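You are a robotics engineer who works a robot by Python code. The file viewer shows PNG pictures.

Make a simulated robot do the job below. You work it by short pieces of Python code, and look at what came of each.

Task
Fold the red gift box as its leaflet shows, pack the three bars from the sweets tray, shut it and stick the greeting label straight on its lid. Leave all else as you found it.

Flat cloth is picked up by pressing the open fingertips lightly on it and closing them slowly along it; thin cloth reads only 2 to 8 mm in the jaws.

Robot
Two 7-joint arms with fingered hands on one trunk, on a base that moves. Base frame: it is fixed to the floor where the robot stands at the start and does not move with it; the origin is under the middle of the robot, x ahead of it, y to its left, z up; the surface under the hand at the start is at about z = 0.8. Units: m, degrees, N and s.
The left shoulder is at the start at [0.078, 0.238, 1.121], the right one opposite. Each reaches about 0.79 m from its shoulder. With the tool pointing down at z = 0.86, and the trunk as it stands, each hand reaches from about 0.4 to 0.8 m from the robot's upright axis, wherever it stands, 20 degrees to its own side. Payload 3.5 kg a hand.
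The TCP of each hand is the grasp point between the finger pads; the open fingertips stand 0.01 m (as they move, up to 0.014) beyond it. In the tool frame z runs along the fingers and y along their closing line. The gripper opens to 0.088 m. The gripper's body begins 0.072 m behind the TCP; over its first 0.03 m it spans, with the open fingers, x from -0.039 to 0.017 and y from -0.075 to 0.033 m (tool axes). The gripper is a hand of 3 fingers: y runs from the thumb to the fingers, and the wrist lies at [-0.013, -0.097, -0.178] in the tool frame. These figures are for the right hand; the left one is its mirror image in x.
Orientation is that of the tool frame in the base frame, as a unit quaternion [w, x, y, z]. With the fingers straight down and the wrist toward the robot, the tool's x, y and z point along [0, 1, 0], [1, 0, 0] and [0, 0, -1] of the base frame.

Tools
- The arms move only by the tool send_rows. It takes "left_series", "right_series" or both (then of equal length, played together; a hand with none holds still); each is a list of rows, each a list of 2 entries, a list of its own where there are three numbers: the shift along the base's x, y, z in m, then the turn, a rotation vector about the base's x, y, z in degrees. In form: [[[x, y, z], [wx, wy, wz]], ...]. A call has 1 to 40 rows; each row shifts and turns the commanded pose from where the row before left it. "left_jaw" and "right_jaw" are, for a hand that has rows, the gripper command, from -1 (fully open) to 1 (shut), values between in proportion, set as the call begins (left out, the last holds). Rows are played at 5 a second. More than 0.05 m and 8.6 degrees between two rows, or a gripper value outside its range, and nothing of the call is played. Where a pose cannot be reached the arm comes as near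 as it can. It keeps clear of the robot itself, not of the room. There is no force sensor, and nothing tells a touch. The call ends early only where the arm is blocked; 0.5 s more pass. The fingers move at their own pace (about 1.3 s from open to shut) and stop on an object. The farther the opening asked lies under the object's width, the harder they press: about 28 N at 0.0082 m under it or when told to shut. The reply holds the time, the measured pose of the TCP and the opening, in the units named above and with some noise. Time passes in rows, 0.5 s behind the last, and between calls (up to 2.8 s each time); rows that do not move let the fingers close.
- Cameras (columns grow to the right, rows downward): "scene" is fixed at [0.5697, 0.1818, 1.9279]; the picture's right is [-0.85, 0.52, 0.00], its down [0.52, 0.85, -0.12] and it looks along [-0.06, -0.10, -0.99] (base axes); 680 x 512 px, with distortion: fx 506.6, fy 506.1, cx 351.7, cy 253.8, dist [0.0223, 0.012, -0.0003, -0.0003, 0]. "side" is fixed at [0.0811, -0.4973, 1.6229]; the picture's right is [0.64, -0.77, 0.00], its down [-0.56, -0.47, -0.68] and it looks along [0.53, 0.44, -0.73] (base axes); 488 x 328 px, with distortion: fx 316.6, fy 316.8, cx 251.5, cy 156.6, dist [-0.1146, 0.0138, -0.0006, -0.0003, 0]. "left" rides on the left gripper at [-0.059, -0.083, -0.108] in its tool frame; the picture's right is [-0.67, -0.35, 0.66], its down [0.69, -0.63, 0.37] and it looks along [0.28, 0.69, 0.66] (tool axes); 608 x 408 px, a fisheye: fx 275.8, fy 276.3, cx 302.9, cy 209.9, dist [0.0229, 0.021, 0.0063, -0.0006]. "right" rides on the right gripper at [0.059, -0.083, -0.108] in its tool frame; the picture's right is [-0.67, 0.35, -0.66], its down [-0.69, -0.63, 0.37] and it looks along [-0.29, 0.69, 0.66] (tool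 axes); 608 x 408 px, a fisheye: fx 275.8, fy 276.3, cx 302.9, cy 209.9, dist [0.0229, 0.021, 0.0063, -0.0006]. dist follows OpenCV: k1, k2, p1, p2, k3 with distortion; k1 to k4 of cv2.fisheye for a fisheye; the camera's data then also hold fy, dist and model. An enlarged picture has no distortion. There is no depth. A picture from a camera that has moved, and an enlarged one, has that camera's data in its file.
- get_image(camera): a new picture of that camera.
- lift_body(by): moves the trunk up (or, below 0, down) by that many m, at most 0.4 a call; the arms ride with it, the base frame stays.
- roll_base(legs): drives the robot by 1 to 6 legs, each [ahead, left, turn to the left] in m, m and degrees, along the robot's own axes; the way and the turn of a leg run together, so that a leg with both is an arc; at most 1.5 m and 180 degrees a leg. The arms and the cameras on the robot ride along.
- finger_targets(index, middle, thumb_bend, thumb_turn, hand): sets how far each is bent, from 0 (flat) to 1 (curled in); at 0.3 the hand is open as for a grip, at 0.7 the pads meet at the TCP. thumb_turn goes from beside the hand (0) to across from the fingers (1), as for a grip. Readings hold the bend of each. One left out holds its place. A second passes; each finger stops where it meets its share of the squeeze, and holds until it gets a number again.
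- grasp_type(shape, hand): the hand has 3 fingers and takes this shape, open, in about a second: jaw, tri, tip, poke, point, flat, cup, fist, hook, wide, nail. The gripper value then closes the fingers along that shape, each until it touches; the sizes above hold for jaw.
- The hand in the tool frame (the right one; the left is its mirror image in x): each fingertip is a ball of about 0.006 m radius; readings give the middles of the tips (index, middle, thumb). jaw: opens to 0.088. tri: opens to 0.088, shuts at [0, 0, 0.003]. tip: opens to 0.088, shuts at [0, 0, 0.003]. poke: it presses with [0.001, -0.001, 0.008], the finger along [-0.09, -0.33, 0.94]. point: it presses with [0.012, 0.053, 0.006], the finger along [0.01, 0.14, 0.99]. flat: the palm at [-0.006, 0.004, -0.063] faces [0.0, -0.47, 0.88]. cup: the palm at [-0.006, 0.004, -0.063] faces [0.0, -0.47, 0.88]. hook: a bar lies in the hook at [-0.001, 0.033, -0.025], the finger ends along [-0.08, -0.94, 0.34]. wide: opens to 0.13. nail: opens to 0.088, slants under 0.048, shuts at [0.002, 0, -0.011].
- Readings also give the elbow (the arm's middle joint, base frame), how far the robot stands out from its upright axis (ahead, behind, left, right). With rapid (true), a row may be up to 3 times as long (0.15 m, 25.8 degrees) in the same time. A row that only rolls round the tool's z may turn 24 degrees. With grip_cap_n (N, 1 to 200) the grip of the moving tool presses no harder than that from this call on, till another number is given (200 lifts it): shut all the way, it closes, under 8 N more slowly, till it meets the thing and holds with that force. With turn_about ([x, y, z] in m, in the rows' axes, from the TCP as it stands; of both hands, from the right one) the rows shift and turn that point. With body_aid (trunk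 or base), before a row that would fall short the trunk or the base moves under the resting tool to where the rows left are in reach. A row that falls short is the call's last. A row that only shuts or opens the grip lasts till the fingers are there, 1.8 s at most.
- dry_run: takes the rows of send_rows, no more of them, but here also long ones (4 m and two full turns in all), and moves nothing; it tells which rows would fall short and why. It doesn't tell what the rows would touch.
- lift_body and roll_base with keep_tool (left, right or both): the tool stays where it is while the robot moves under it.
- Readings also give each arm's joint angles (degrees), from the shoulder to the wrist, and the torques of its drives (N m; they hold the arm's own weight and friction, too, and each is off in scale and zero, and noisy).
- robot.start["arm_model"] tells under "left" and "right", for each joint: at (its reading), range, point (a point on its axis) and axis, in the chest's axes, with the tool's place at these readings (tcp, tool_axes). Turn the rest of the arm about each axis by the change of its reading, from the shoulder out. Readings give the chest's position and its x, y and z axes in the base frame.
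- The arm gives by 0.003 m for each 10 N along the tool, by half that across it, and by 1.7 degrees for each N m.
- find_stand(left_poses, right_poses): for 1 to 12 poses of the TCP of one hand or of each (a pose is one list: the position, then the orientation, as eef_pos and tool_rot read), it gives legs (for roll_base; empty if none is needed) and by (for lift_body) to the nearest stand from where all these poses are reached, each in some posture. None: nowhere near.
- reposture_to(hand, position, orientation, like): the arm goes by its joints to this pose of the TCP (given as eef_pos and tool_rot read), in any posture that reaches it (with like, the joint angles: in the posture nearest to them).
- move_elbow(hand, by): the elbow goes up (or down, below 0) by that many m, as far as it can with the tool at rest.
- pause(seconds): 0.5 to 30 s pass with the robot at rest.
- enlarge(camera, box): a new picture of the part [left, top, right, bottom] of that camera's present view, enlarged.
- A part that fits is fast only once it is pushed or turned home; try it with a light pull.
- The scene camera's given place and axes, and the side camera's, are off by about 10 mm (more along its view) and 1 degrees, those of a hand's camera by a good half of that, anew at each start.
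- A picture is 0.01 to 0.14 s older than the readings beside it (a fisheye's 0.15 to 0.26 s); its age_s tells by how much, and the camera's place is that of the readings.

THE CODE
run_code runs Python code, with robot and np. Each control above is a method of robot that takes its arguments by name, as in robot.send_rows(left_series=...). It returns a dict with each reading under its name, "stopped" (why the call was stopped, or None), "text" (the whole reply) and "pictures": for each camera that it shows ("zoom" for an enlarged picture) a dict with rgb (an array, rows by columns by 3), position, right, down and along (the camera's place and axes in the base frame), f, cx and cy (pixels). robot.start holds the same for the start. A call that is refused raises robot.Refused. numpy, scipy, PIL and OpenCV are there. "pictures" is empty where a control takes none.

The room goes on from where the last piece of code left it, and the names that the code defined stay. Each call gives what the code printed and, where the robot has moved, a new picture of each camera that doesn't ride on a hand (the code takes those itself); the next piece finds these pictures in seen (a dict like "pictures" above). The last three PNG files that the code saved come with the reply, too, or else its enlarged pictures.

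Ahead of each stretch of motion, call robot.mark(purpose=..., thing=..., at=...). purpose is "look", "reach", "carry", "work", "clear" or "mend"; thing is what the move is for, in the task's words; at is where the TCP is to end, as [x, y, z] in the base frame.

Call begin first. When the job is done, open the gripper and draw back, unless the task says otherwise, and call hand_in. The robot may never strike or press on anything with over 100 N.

Request:
begin()

```text
The code runs in /workdir/runs/start0.
time_s: 0.0
left_eef_pos: [0.42, 0.2454, 0.9969]
left_tool_rot: [0.0, 0.706, 0.708, 0.0]
left_width: 0.0875
left_shape: jaw
left_bend: [0.3, 0.3, 0.3, 0.97]
left_fingertips: [[-0.005, 0.0488, 0.0023], [0.0092, 0.0498, 0.0031], [0.0001, -0.0498, 0.001]]
left_joint angles: [51.8, 82.5, -24.3, 141.3, 99.5, -106.3, 102.2]
left_joint torques: [7.18, 7.11, 5.14, -0.58, -0.31, -0.07, 0.04]
left_elbow: [0.2021, 0.5133, 1.1172]
right_eef_pos: [0.5666, -0.1056, 1.0434]
right_tool_rot: [0.0, 0.707, 0.707, 0.0]
right_width: 0.0875
right_shape: jaw
right_bend: [0.3, 0.3, 0.3, 0.97]
right_fingertips: [[0.0052, 0.0497, 0.0018], [-0.0096, 0.0504, 0.0034], [0.0, -0.0497, 0.0008]]
right_joint angles: [106.1, 57.5, -76.9, 103.8, -137.2, 92.4, -134.3]
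right_joint torques: [10.81, 2.01, 6.43, -0.23, -0.51, -0.27, -0.1]
right_elbow: [0.3388, -0.3748, 1.2165]
trunk travel left (down, up): [-0.2, 0.255]
robot x, y, heading: [0.002, -0.0013, -0.1]
stands out: [0.63, 0.23, 0.579, 0.439]
chest position: [0.0257, -0.0002, 1.1219]
chest axes: [[0.9847, -0.0001, -0.1741], [0.0, 1.0, -0.0006], [0.1741, 0.0006, 0.9847]]
at 0 s; pictures: scene, side
```

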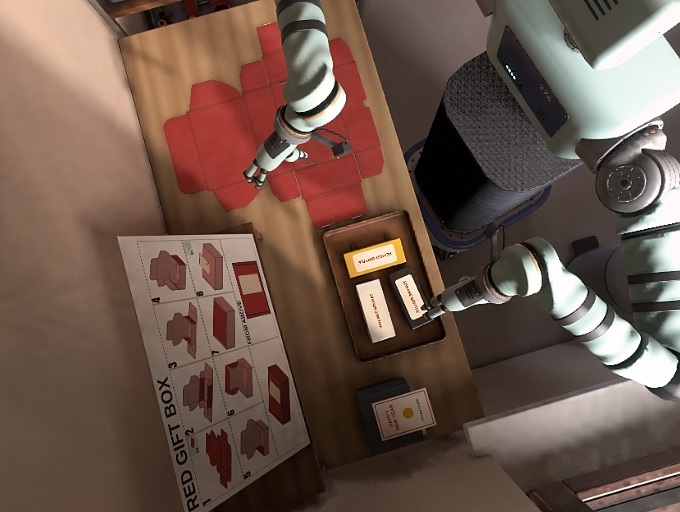

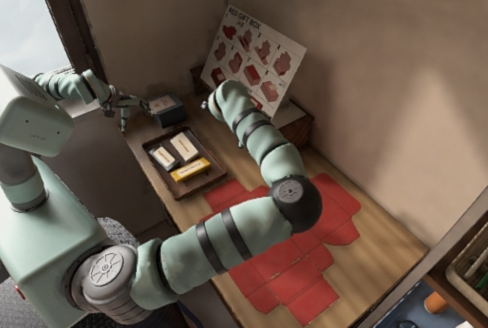

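```python
from PIL import Image
import cv2
print(robot.start.keys())
print(robot.start["arm_model"])
r=robot.enlarge(camera="scene", box=[110,225,330,512])
p=r['pictures']['zoom']; print(p['rgb'].shape, {k:v for k,v in p.items() if k!='rgb'})
Image.fromarray(p['rgb']).rotate(-105,expand=True,resample=Image.BICUBIC).save('leaf.png')
r=robot.enlarge(camera="scene", box=[150,10,400,240])
Image.fromarray(r['pictures']['zoom']['rgb']).save('blank.png')
r=robot.enlarge(camera="scene", box=[300,200,480,470])
Image.fromarray(r['pictures']['zoom']['rgb']).save('tray.png')
```

```text
dict_keys(['stopped', 'text', 'time_s', 'left_eef_pos', 'left_tool_rot', 'left_width', 'left_shape', 'left_bend', 'left_fingertips', 'left_joint angles', 'left_joint torques', 'left_elbow', 'right_eef_pos', 'right_tool_rot', 'right_width', 'right_shape', 'right_bend', 'right_fingertips', 'right_joint angles', 'right_joint torques', 'right_elbow', 'trunk travel left (down, up)', 'robot x, y, heading', 'stands out', 'chest position', 'chest axes', 'pictures', 'arm_model'])
{'left': {'at': [51.78, 82.54, -24.28, 141.31, 99.48, -106.26, 102.18], 'range': [[-66.0, 170.0], [-23.0, 147.0], [-147.0, 147.0], [2.0, 144.0], [-164.0, 164.0], [-164.0, 164.0], [-172.0, 172.0]], 'point': [[0.0361, 0.1723, 0.0008], [0.0517, 0.2374, 0.0082], [0.0813, 0.3228, 0.0103], [0.175, 0.513, 0.0273], [0.2258, 0.4381, 0.0592], [0.2802, 0.2575, 0.106], [0.3205, 0.2575, 0.0686]], 'axis': [[0.0011, -0.9552, -0.2961], [0.6163, -0.2326, 0.7524], [-0.3274, -0.9446, -0.0238], [0.3994, -0.1156, -0.9095], [-0.2797, 0.9294, -0.2409], [-0.9426, 0.1818, -0.2802], [-0.7331, -0.001, 0.6802]], 'slides': [False, False, False, False, False, False, False], 'tcp': [0.4069, 0.245, -0.052], 'tool_axes': [[-0.0011, 1.0, 0.0003], [0.9844, 0.001, 0.1761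], [0.1761, 0.0005, -0.9844]]}, 'right': {'at': [106.14, 57.53, -76.94, 103.85, -137.19, 92.42, -134.35], 'range': [[-66.0, 170.0], [-23.0, 147.0], [-147.0, 147.0], [2.0, 144.0], [-164.0, 164.0], [-164.0, 164.0], [-172.0, 172.0]], 'point': [[0.0361, -0.1737, 0.0006], [0.0552, -0.2336, 0.025], [0.1212, -0.2838, 0.0607], [0.2909, -0.3772, 0.1487], [0.3473, -0.3016, 0.1663], [0.4157, -0.12, 0.1776], [0.456, -0.1199, 0.1402]], 'axis': [[-0.0009, -0.9555, 0.2949], [0.2811, -0.2833, -0.9169], [0.7309, -0.5559, 0.3958], [-0.4144, 0.0993, 0.9047], [0.3516, 0.9343, 0.0585], [-0.0549, 0.6057, -0.7938], [0.733, 0.0007, -0.6803]], 'slides': [False, False, False, False, False, False, False], 'tcp': [0.5423, -0.1072, 0.0196], 'tool_axes': [[-0.0004, 1.0, 0.0005], [0.9844, 0.0003, 0.176], [0.176, 0.0006, -0.9844]]}}
(513, 680, 3) {'position': array([0.5697, 0.1818, 1.9279]), 'right': array([-0.854 ,  0.5202,  0.    ]), 'down': array([ 0.5167,  0.8481, -0.1173]), 'along': array([-0.061 , -0.1002, -0.9931]), 'f': 910.1, 'cx': 575.0, 'cy': 51.7, 'age_s': 0.029}
at 0 s; pictures: leaf.png, blank.png, tray.png
```

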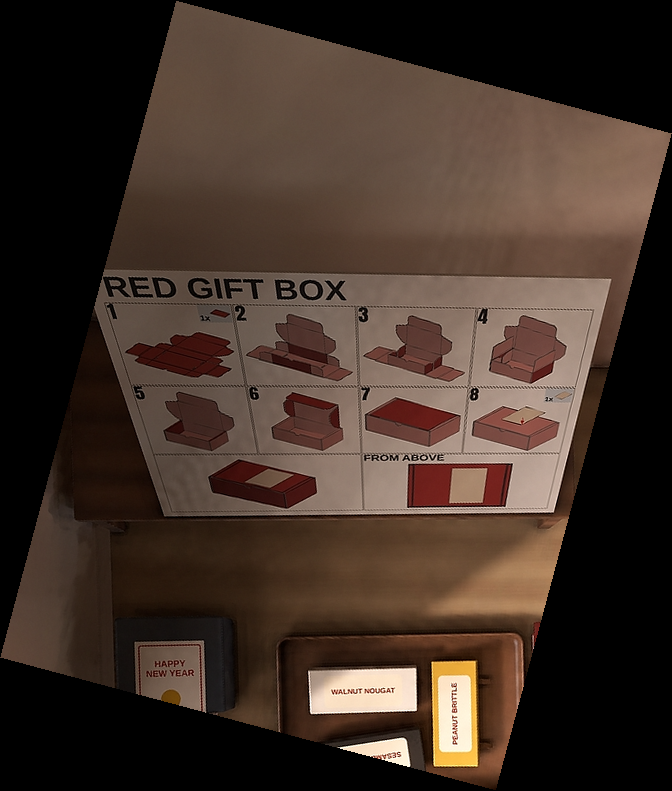

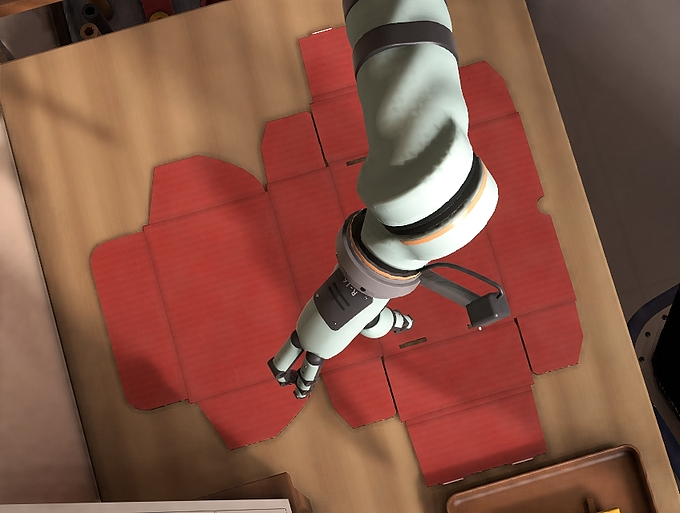

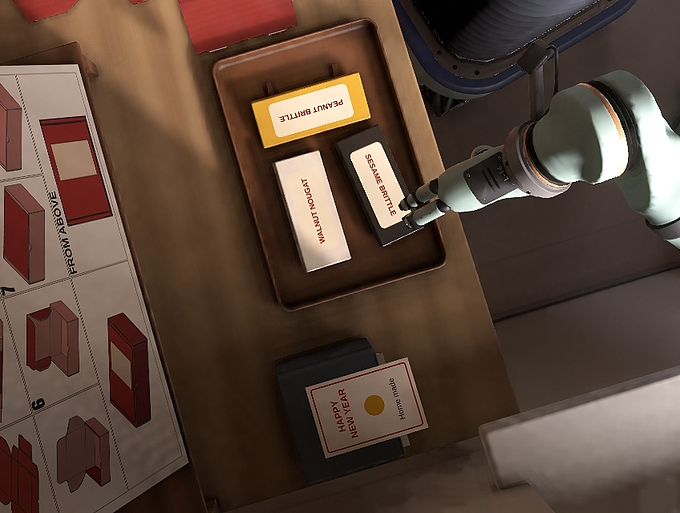

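```python
from scipy.spatial.transform import Rotation as Rot
def camR(p): return np.stack([p['right'],p['down'],p['along']],1).astype(float)
def proj(p,P):
    P=np.asarray(P,float); q=(P-p['position'])@camR(p)
    x=q[...,0]/q[...,2]; y=q[...,1]/q[...,2]
    fy=p.get('fy',p['f'])
    if p.get('dist') is not None and np.any(np.asarray(p['dist'])!=0):
        d=np.asarray(p['dist'])
        if 'fish' in str(p.get('model','')):
            r=np.hypot(q[...,0],q[...,1]); th=np.arctan2(r,q[...,2])
            td=th*(1+d[0]*th**2+d[1]*th**4+d[2]*th**6+d[3]*th**8)
            x=q[...,0]/np.maximum(r,1e-9)*td; y=q[...,1]/np.maximum(r,1e-9)*td
        else:
            r2=x*x+y*y; k=1+d[0]*r2+d[1]*r2**2+d[4]*r2**3
            x,y=x*k+2*d[2]*x*y+d[3]*(r2+2*x*x), y*k+d[2]*(r2+2*y*y)+2*d[3]*x*y
    return np.stack([p['f']*x+p['cx'],fy*y+p['cy']],-1)
def ray(p,uv):
    uv=np.asarray(uv,float).reshape(-1,1,2); fy=p.get('fy',p['f'])
    K=np.array([[p['f'],0,p['cx']],[0,fy,p['cy']],[0,0,1.]])
    if p.get('dist') is not None and np.any(np.asarray(p['dist'])!=0):
        d=np.asarray(p['dist'],float)
        n=cv2.fisheye.undistortPoints(uv,K,d) if 'fish' in str(p.get('model','')) else cv2.undistortPoints(uv,K,d)
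        n=n.reshape(-1,2)
    else: n=(uv.reshape(-1,2)-[p['cx'],p['cy']])/[p['f'],fy]
    v=np.c_[n,np.ones(len(n))]@camR(p).T
    return v/np.linalg.norm(v,axis=1)[:,None]
def onz(p,uv,z):
    v=ray(p,uv); return p['position']+v*((z-p['position'][2])/v[:,2])[:,None]
def tri(*obs):
    A=np.zeros((3,3));b=np.zeros(3)
    for p,uv in obs:
        v=ray(p,uv)[0]; M=np.eye(3)-np.outer(v,v); A+=M;b+=M@p['position']
    X=np.linalg.solve(A,b)
    return X,[float(np.linalg.norm(np.cross(X-p['position'],ray(p,uv)[0]))) for p,uv in obs]
def zoom(cam,box): return robot.enlarge(camera=cam,box=[int(b) for b in box])['pictures']['zoom']
def warp(ps,P):
    out=np.zeros(P.shape[:2]+(3,),np.uint8)
    best=np.full(P.shape[:2],-1.)
    for p in ps:
        uv=proj(p,P).astype(np.float32); h,w=p['rgb'].shape[:2]
        m=np.minimum(np.minimum(uv[...,0],w-1-uv[...,0]),np.minimum(uv[...,1],h-1-uv[...,1]))
        im=cv2.remap(p['rgb'],uv[...,0],uv[...,1],cv2.INTER_CUBIC)
        k=(m>0)&(m>best); out[k]=im[k]; best[k]=m[k]
    return out
S0=robot.start['pictures']['scene']; D0=robot.start['pictures']['side']
print({k:v for k,v in S0.items() if k!='rgb'})
tiles=[zoom('scene',[x,y,x+113,min(y+85,512)]) for x in (110,205) for y in (225,295,365,427)]
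# leaflet plane by homography
c=ray(S0,[[183,511],[118,236],[254,234],[310,445]])
c=c/(c@S0['along'])[:,None]
n2=(c@camR(S0))[:,:2].astype(np.float32)
W,H=1400,1000
Hm=cv2.getPerspectiveTransform(np.float32([[0,0],[W,0],[W,H],[0,H]]),n2)
g=np.stack(np.meshgrid(np.arange(W),np.arange(H)),-1).astype(np.float32)
n=cv2.perspectiveTransform(g,Hm)
P=S0['position']+np.concatenate([n,np.ones((H,W,1))],-1)@camR(S0).T
im=warp(tiles,P); im=np.clip(im.astype(float)*1.6,0,255).astype(np.uint8)
Image.fromarray(im).save('leaf.png')
Image.fromarray(im[100:700,:700]).resize((1400,1200),Image.BICUBIC).save('l1.png')
Image.fromarray(im[100:700,700:]).resize((1400,1200),Image.BICUBIC).save('l2.png')
```

```text
{'position': array([0.5697, 0.1818, 1.9279]), 'right': array([-0.854 ,  0.5202,  0.    ]), 'down': array([ 0.5167,  0.8481, -0.1173]), 'along': array([-0.061 , -0.1002, -0.9931]), 'f': 506.6, 'cx': 351.7, 'cy': 253.8, 'fy': 506.1, 'dist': array([ 0.0223,  0.012 , -0.0003, -0.0003,  0.    ]), 'model': 'radial', 'age_s': 0.029}
at 0 s; pictures: leaf.png, l1.png, l2.png
```

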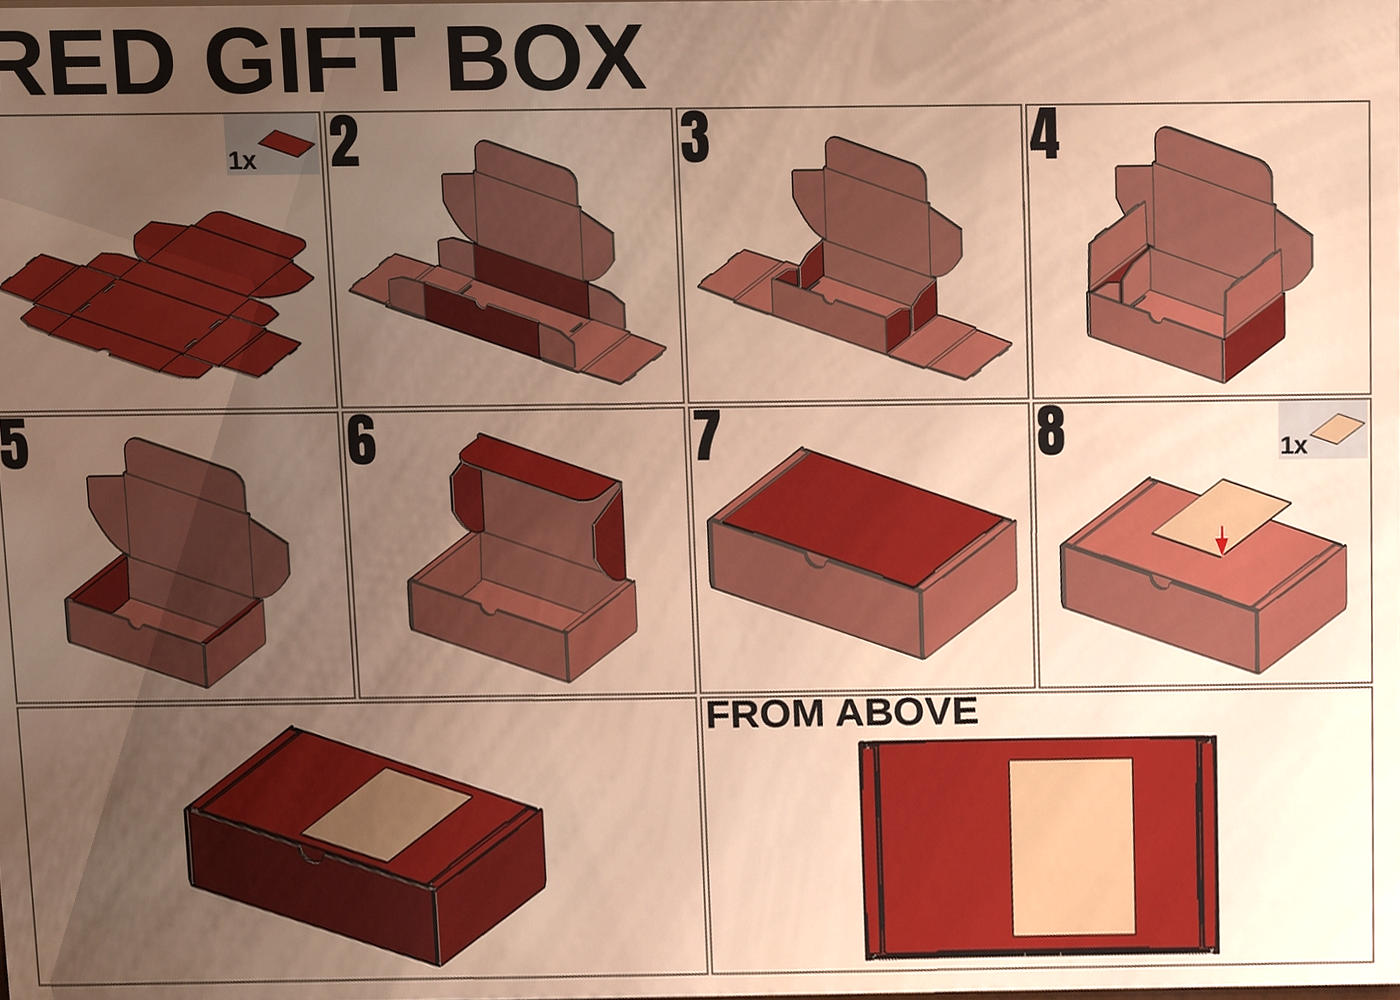

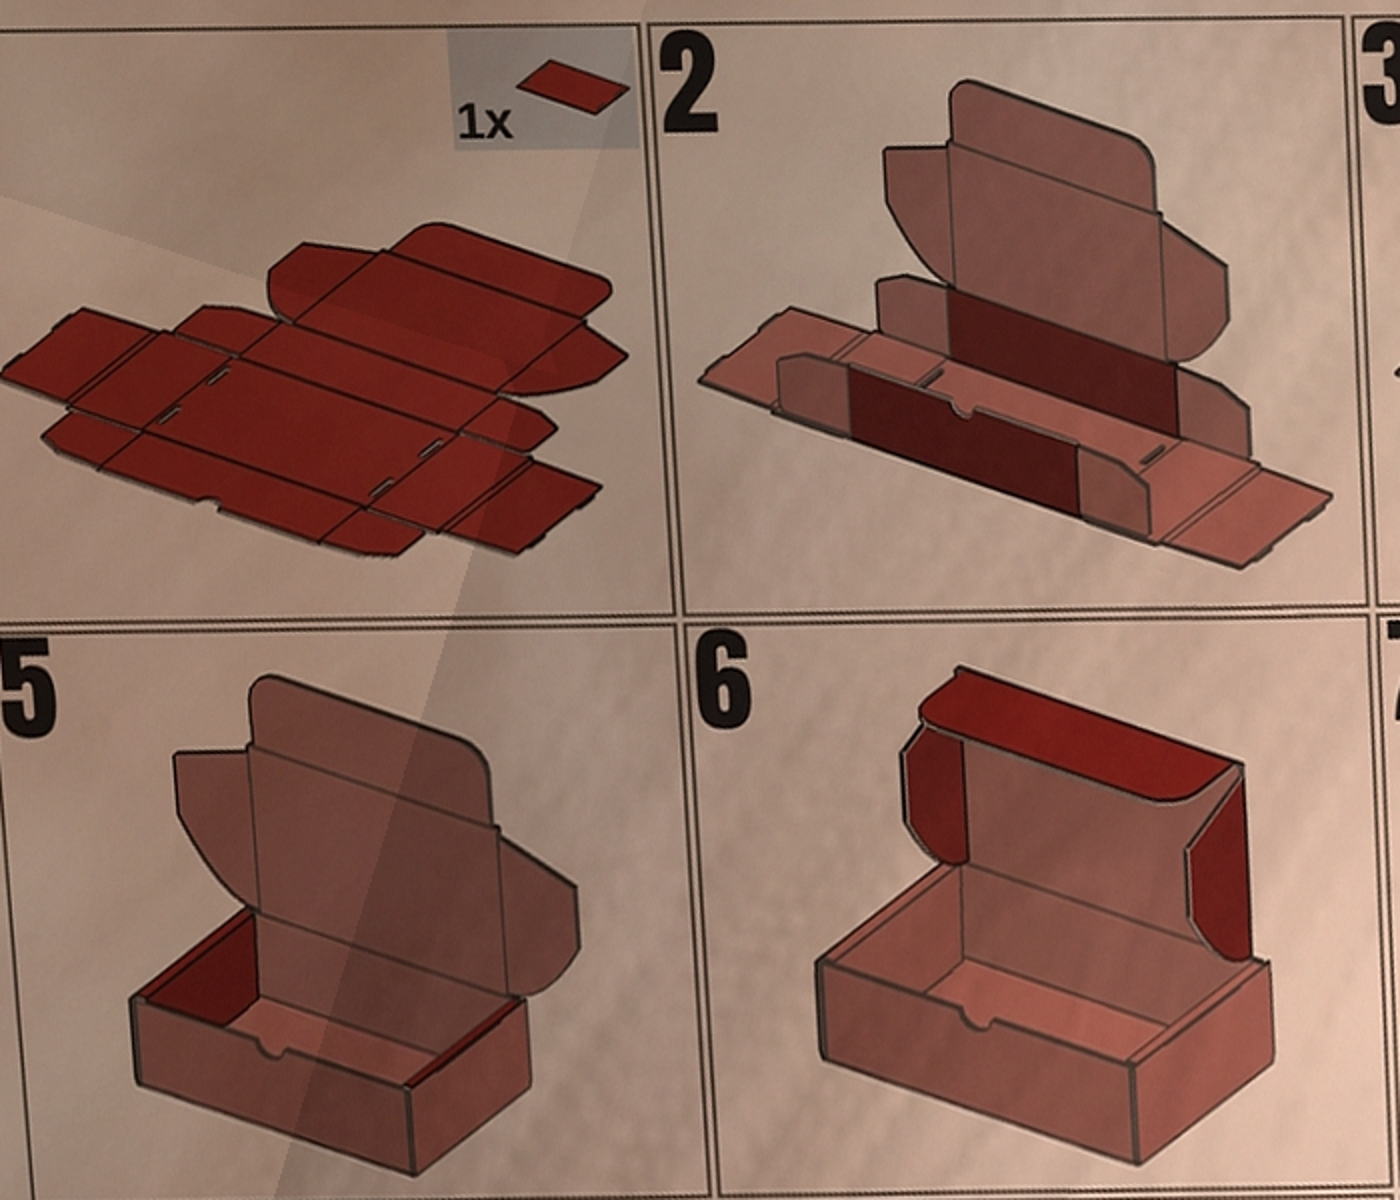

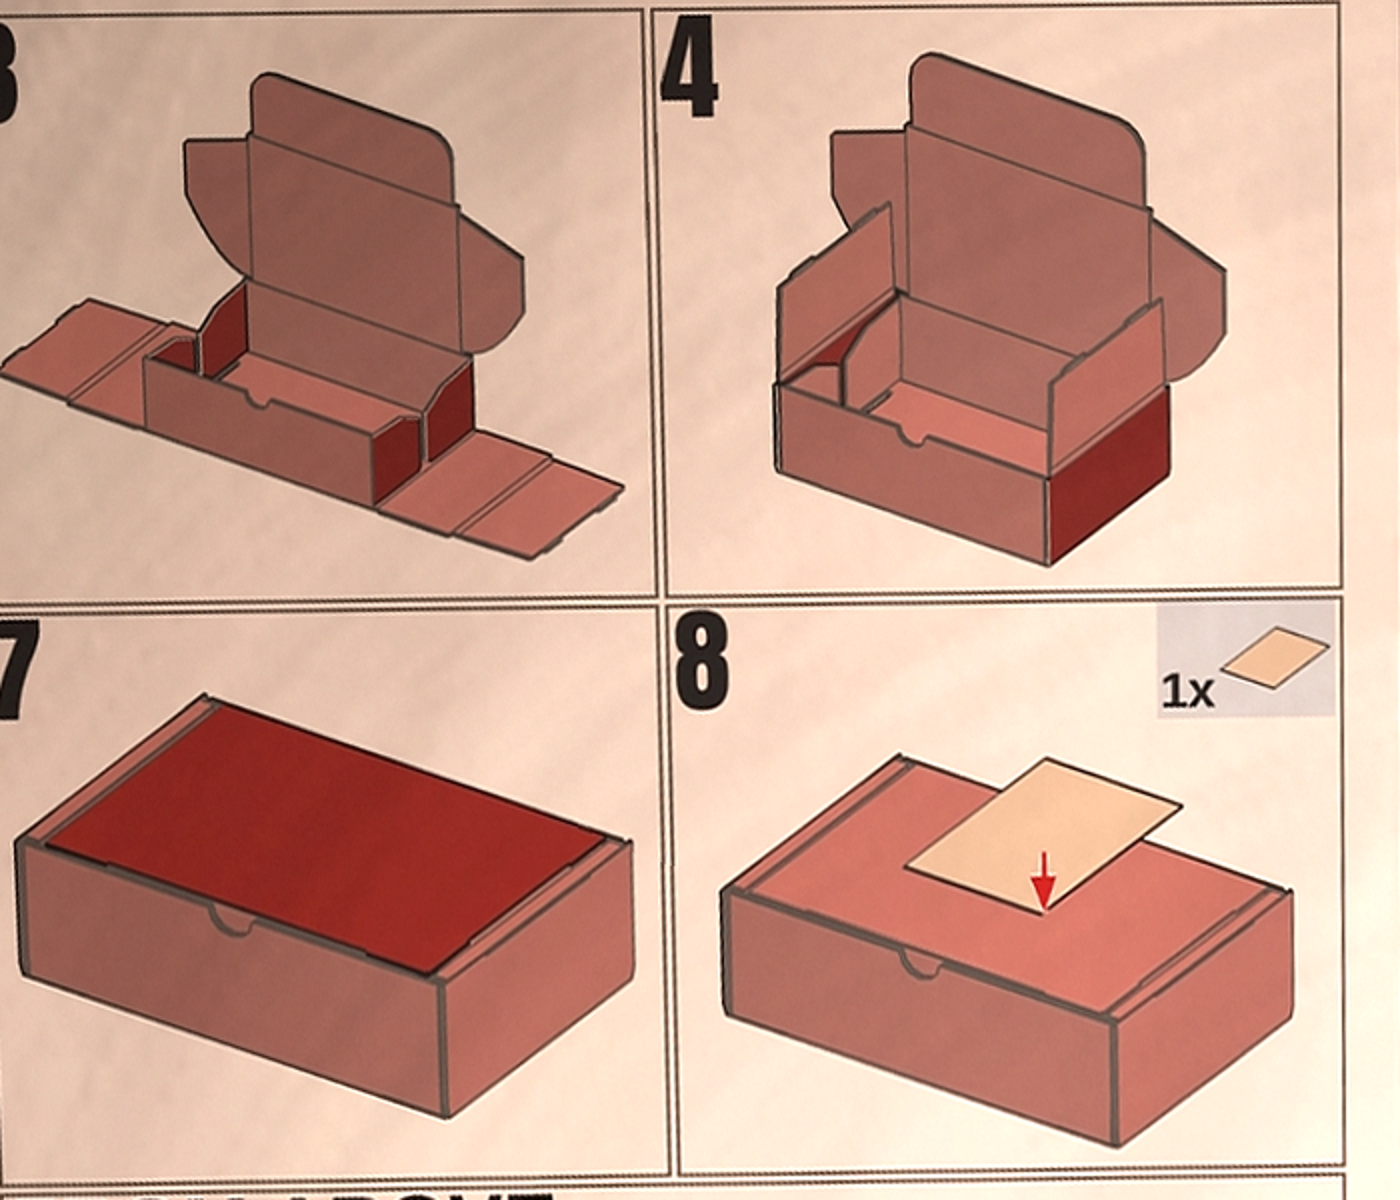

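```python
from PIL import ImageDraw
def scene_tiles(box,size=(160,120),cam='scene'):
    x0,y0,x1,y1=box; ts=[]
    nx=int(np.ceil((x1-x0-size[0])/(size[0]*.88)))+1; ny=int(np.ceil((y1-y0-size[1])/(size[1]*.88)))+1
    for x in np.linspace(x0,x1-size[0],max(nx,1)):
        for y in np.linspace(y0,y1-size[1],max(ny,1)):
            ts.append(zoom(cam,[x,y,x+size[0],y+size[1]]))
    return ts
def ortho(ps,xr,yr,z,s=1500,grid=0.05,gain=1.3,T=None):
    xs=np.arange(xr[1],xr[0],-1/s); ys=np.arange(yr[1],yr[0],-1/s)
    Y,X=np.meshgrid(ys,xs); P=np.stack([X,Y,np.full_like(X,z)],-1)
    if T is not None: P=T(P)
    im=Image.fromarray(np.clip(warp(ps,P)*float(gain),0,255).astype(np.uint8)); d=ImageDraw.Draw(im,'RGBA')
    if grid:
        for x in np.arange(np.ceil(xr[0]/grid)*grid,xr[1],grid):
            v=(xr[1]-x)*s; d.line([(0,v),(im.width,v)],fill=(0,255,255,60)); d.text((2,v),f'{x:.2f}',fill=(255,255,0))
        for y in np.arange(np.ceil(yr[0]/grid)*grid,yr[1],grid):
            u=(yr[1]-y)*s; d.line([(u,0),(u,im.height)],fill=(0,255,255,60)); d.text((u,2),f'{y:.2f}',fill=(255,255,0))
    return im
T0=scene_tiles([100,0,500,490])
ortho(T0,(0.2,1.0),(-0.62,0.62),0.8,s=1200).save('o.png')
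L0=robot.get_image(camera='left')['pictures']['left']; R0=robot.get_image(camera='right')['pictures']['right']
Image.fromarray(np.vstack([L0['rgb'],R0['rgb']])).resize((912,1224),Image.BICUBIC).save('h.png')
sd=zoom('side',[110,70,430,328]); Image.fromarray(sd['rgb']).resize((976,656),Image.BICUBIC).save('s.png')
```

```text
at 0 s; pictures: o.png, h.png, s.png
```

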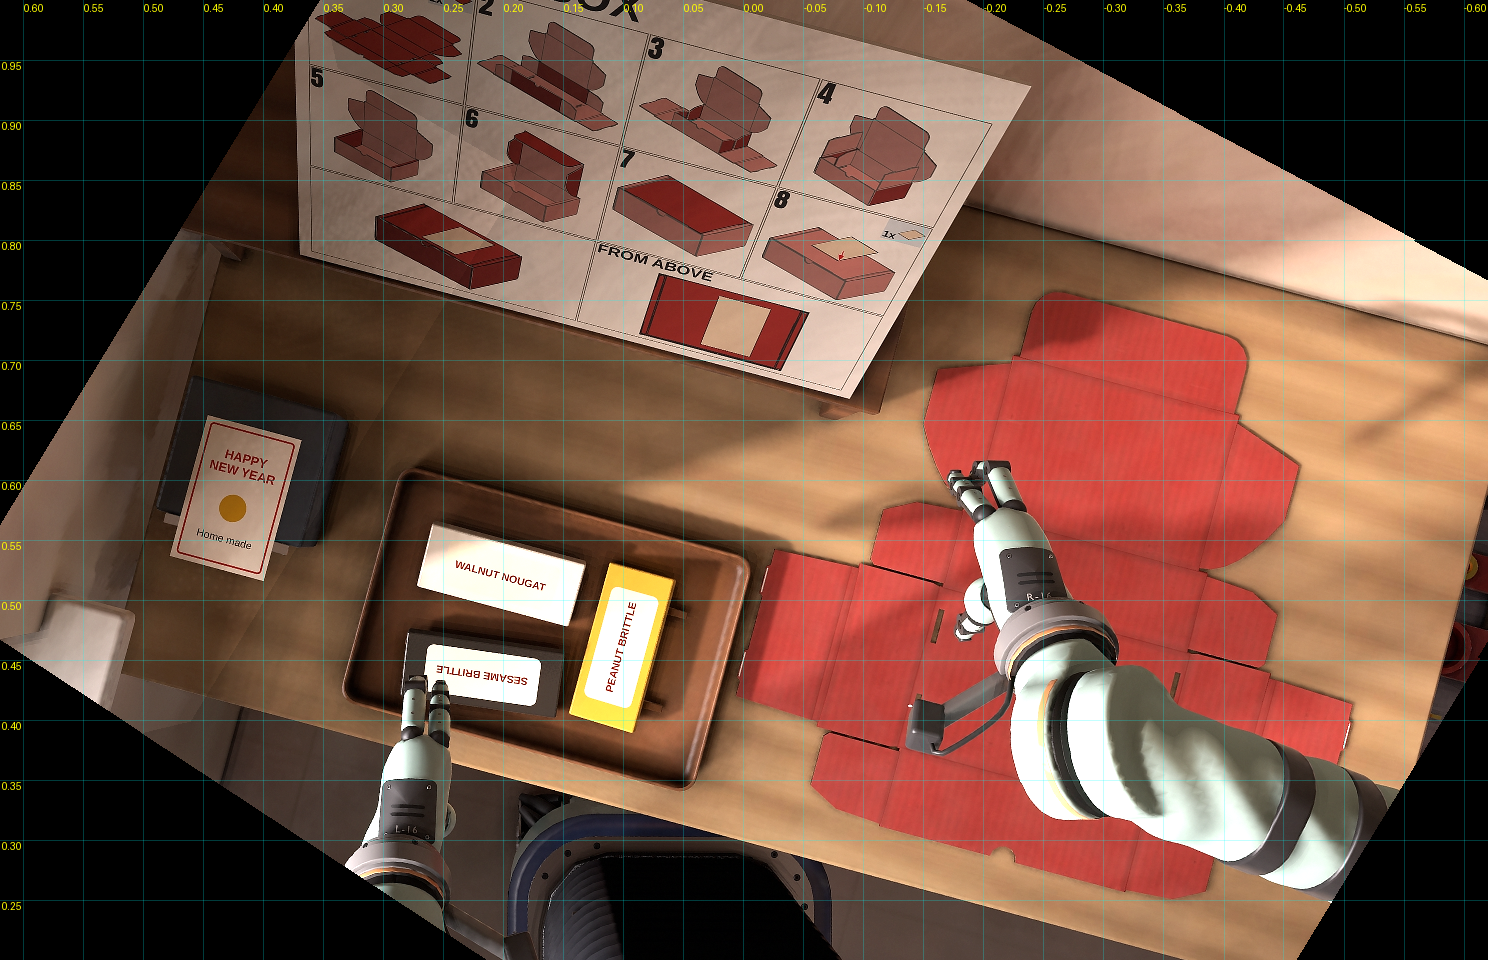

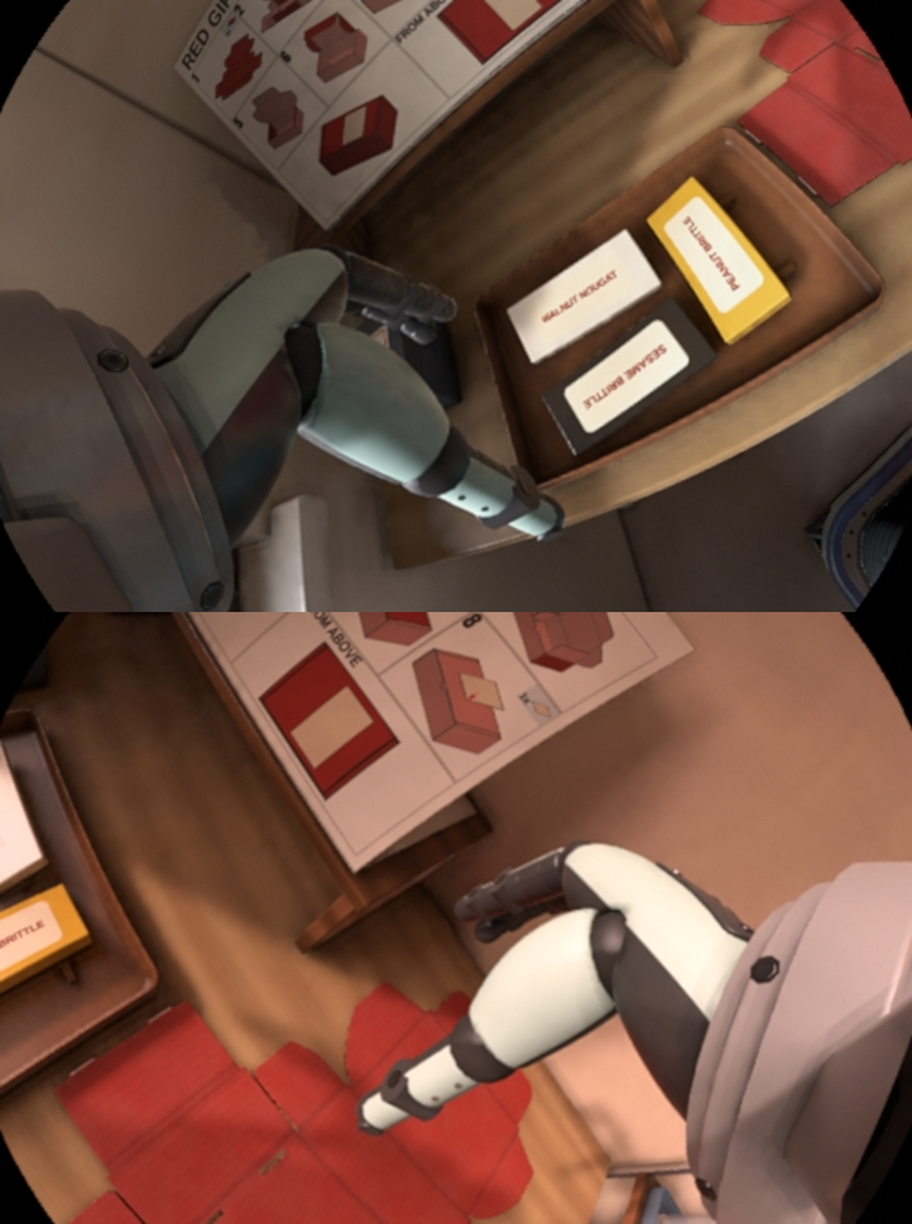

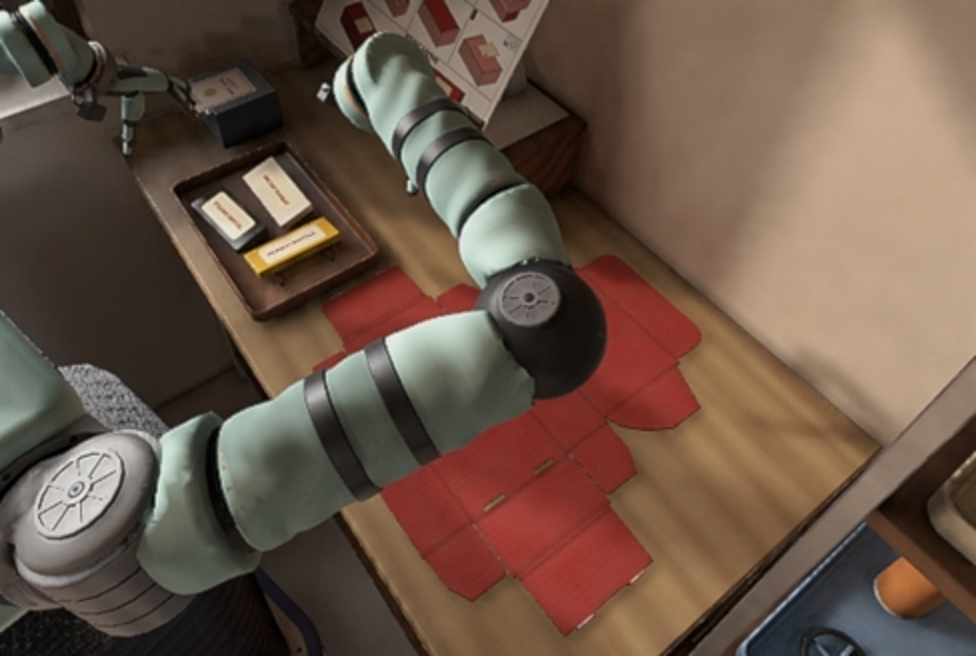

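```python
def save(name,*ims,cols=2,size=None):
    ims=[Image.fromarray(i['rgb']) if isinstance(i,dict) else (Image.fromarray(i) if isinstance(i,np.ndarray) else i) for i in ims]
    if size: ims=[i.resize((int(i.width*size),int(i.height*size)),Image.BICUBIC) for i in ims]
    w=max(i.width for i in ims);h=max(i.height for i in ims); cols=min(cols,len(ims)); rows=-(-len(ims)//cols)
    o=Image.new('RGB',(w*cols,h*rows))
    for k,i in enumerate(ims): o.paste(i,((k%cols)*w,(k//cols)*h))
    o.save(name)
save('a.png',zoom('side',[290,240,390,328]),zoom('side',[340,175,440,250]),zoom('side',[200,160,290,220]),zoom('side',[150,80,230,135]),size=1.5)
save('b.png',zoom('right',[0,240,250,408]),zoom('right',[190,240,440,408]),zoom('left',[440,0,608,140]),zoom('left',[330,100,560,310]),size=1.2)
save('c.png',zoom('scene',[280,150,393,235]),zoom('scene',[340,370,453,455]),zoom('scene',[220,10,333,95]),zoom('scene',[330,225,443,345]))
```

```text
at 0 s; pictures: a.png, b.png, c.png
```

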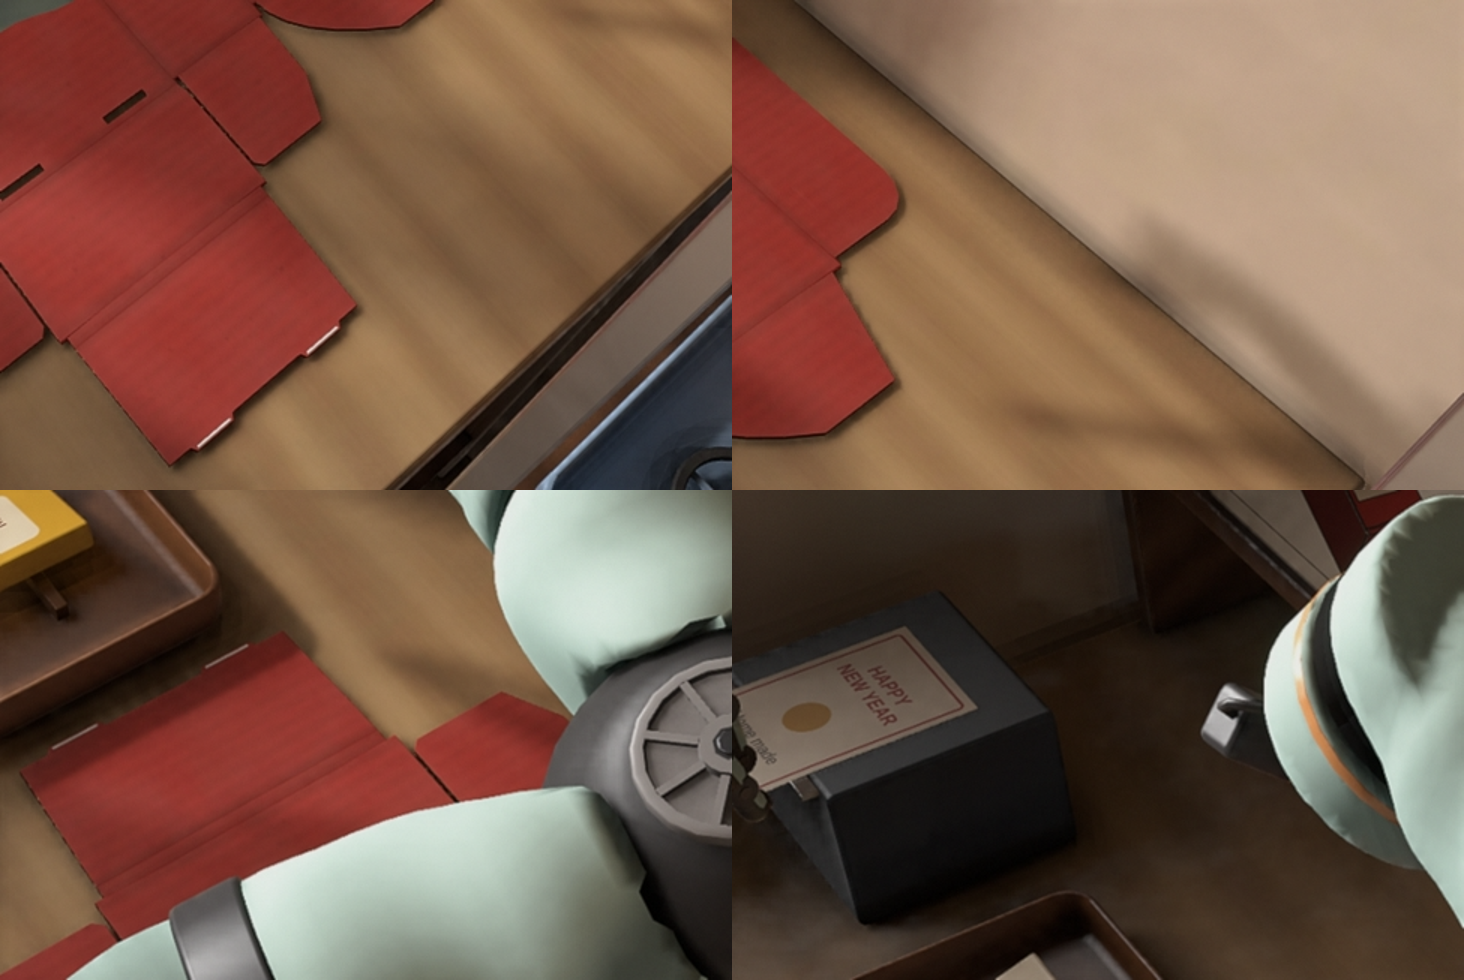

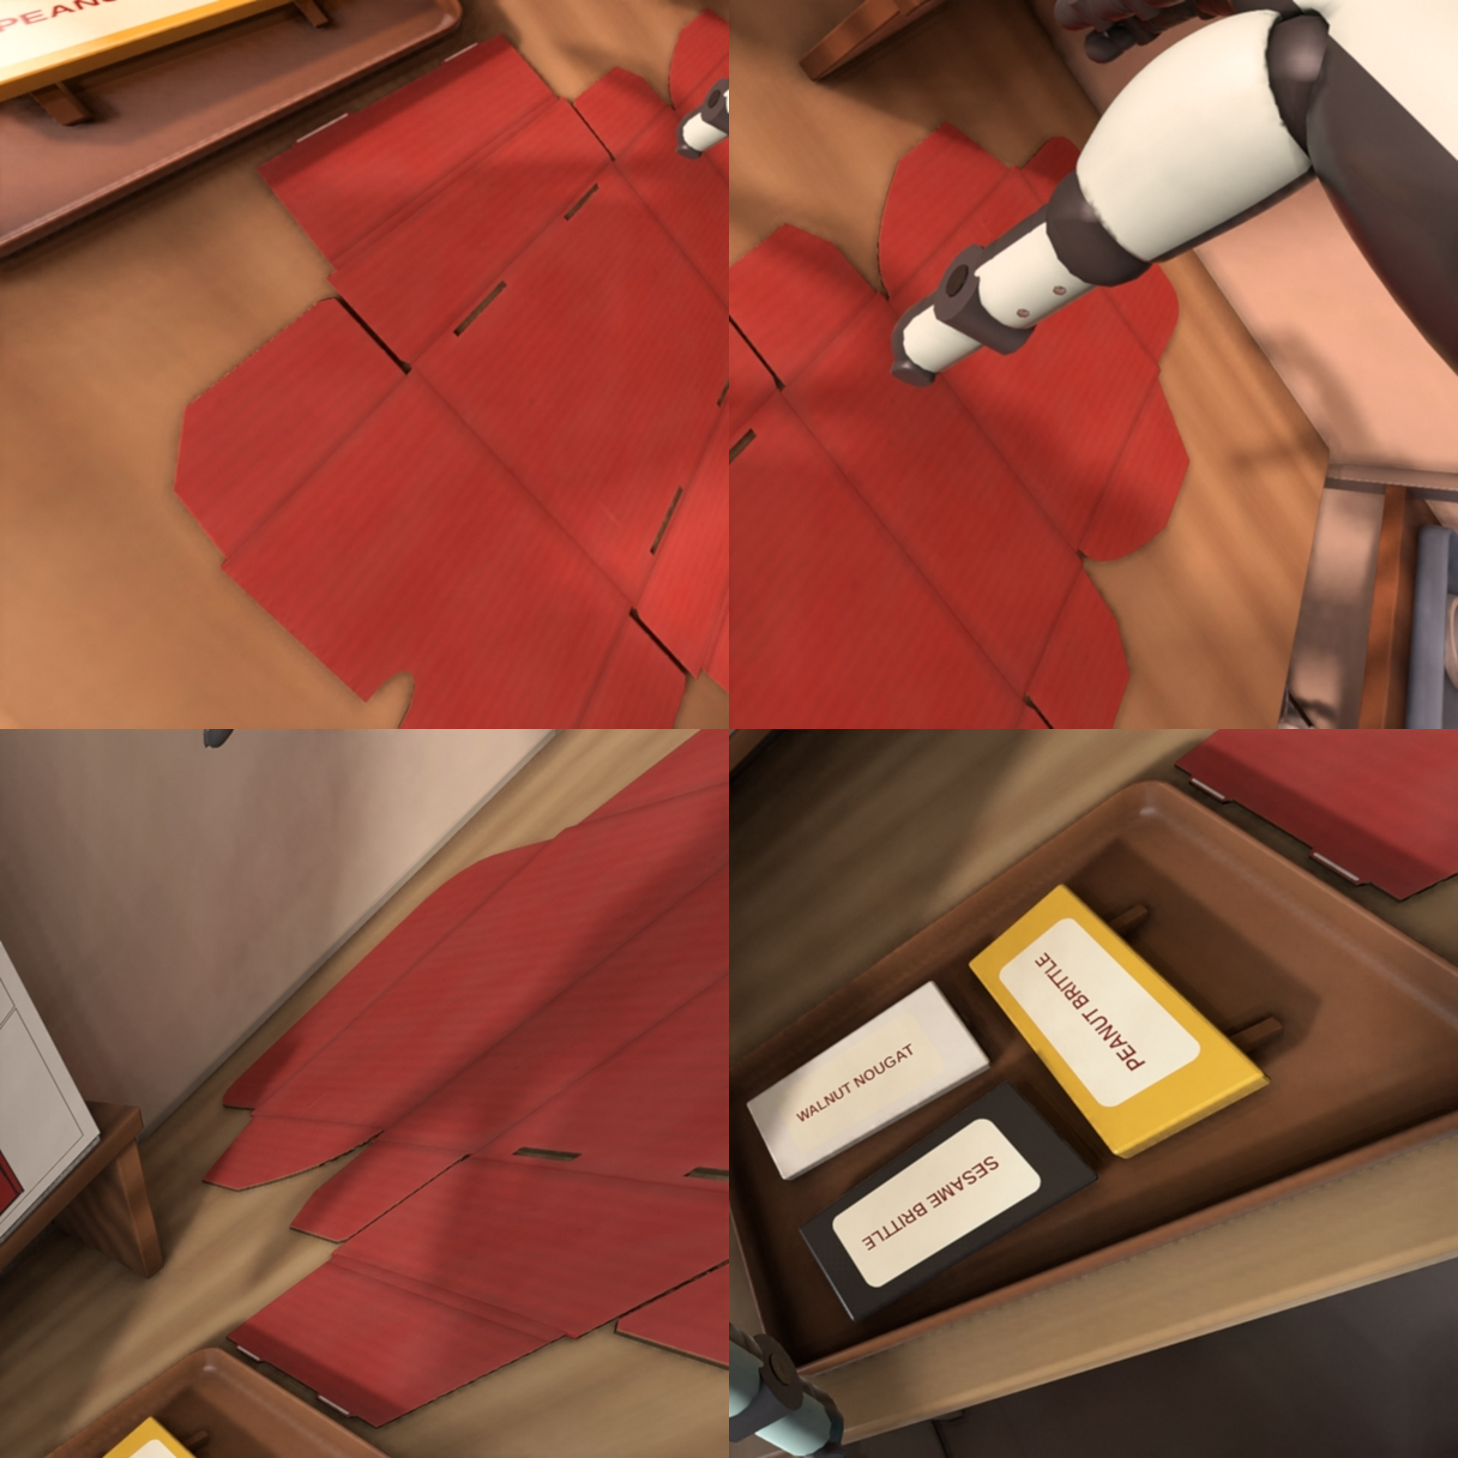

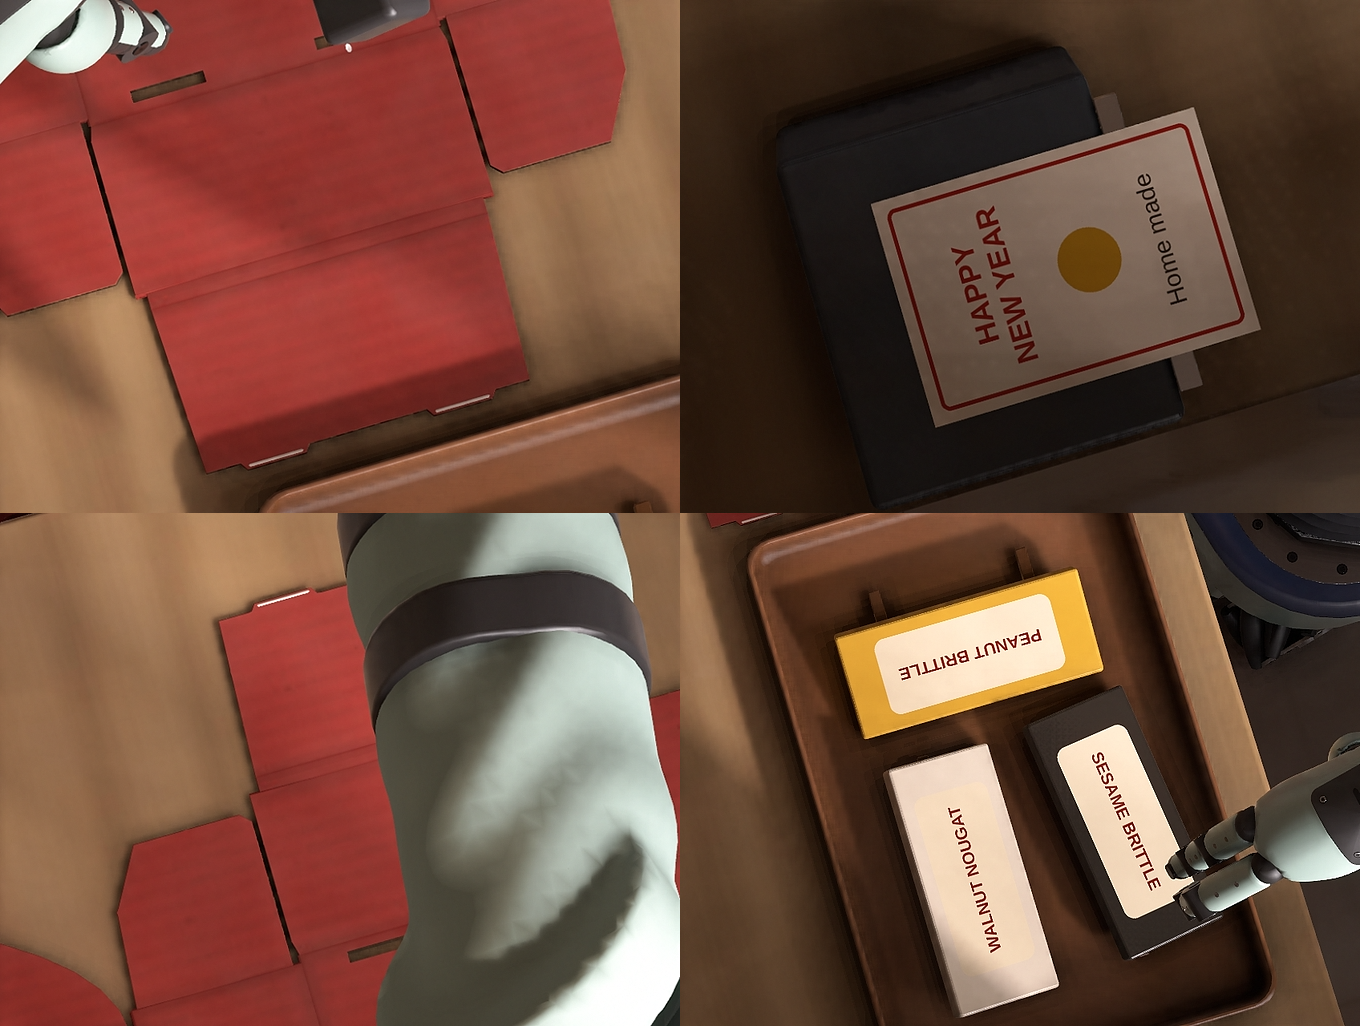

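```python
def Rz(d): return Rot.from_euler('z',d,degrees=True).as_matrix()
def frameT(c,yaw):
    R=Rz(yaw); c=np.array([c[0],c[1],0.])
    return lambda P: np.asarray(P,float)@R.T+c
TB=frameT((0.416,-0.25),-14.9)
T1=scene_tiles([150,10,400,240],size=(113,85))
ortho(T1,(-0.16,0.36),(-0.27,0.27),0.8,s=2500,T=TB,grid=0).save('o1.png')
RZ=[zoom('right',b) for b in ([20,250,170,408],[120,250,270,408],[220,250,370,408],[100,300,300,408])]
LZ=[zoom('left',b) for b in ([440,0,608,140],)]
DZ=scene_tiles([190,160,380,328],size=(82,55),cam='side')
save('o2.png',*[ortho(z,(-0.16,0.36),(-0.27,0.27),0.8,s=1400,T=TB,grid=0.05) for z in (T1,RZ,LZ,DZ)])
save('f.png',zoom('right',[220,170,350,370]),zoom('left',[230,160,390,370]),zoom('scene',[235,140,315,200]),zoom('scene',[405,280,485,340]))
```

```text
at 0 s; pictures: o1.png, o2.png, f.png
```

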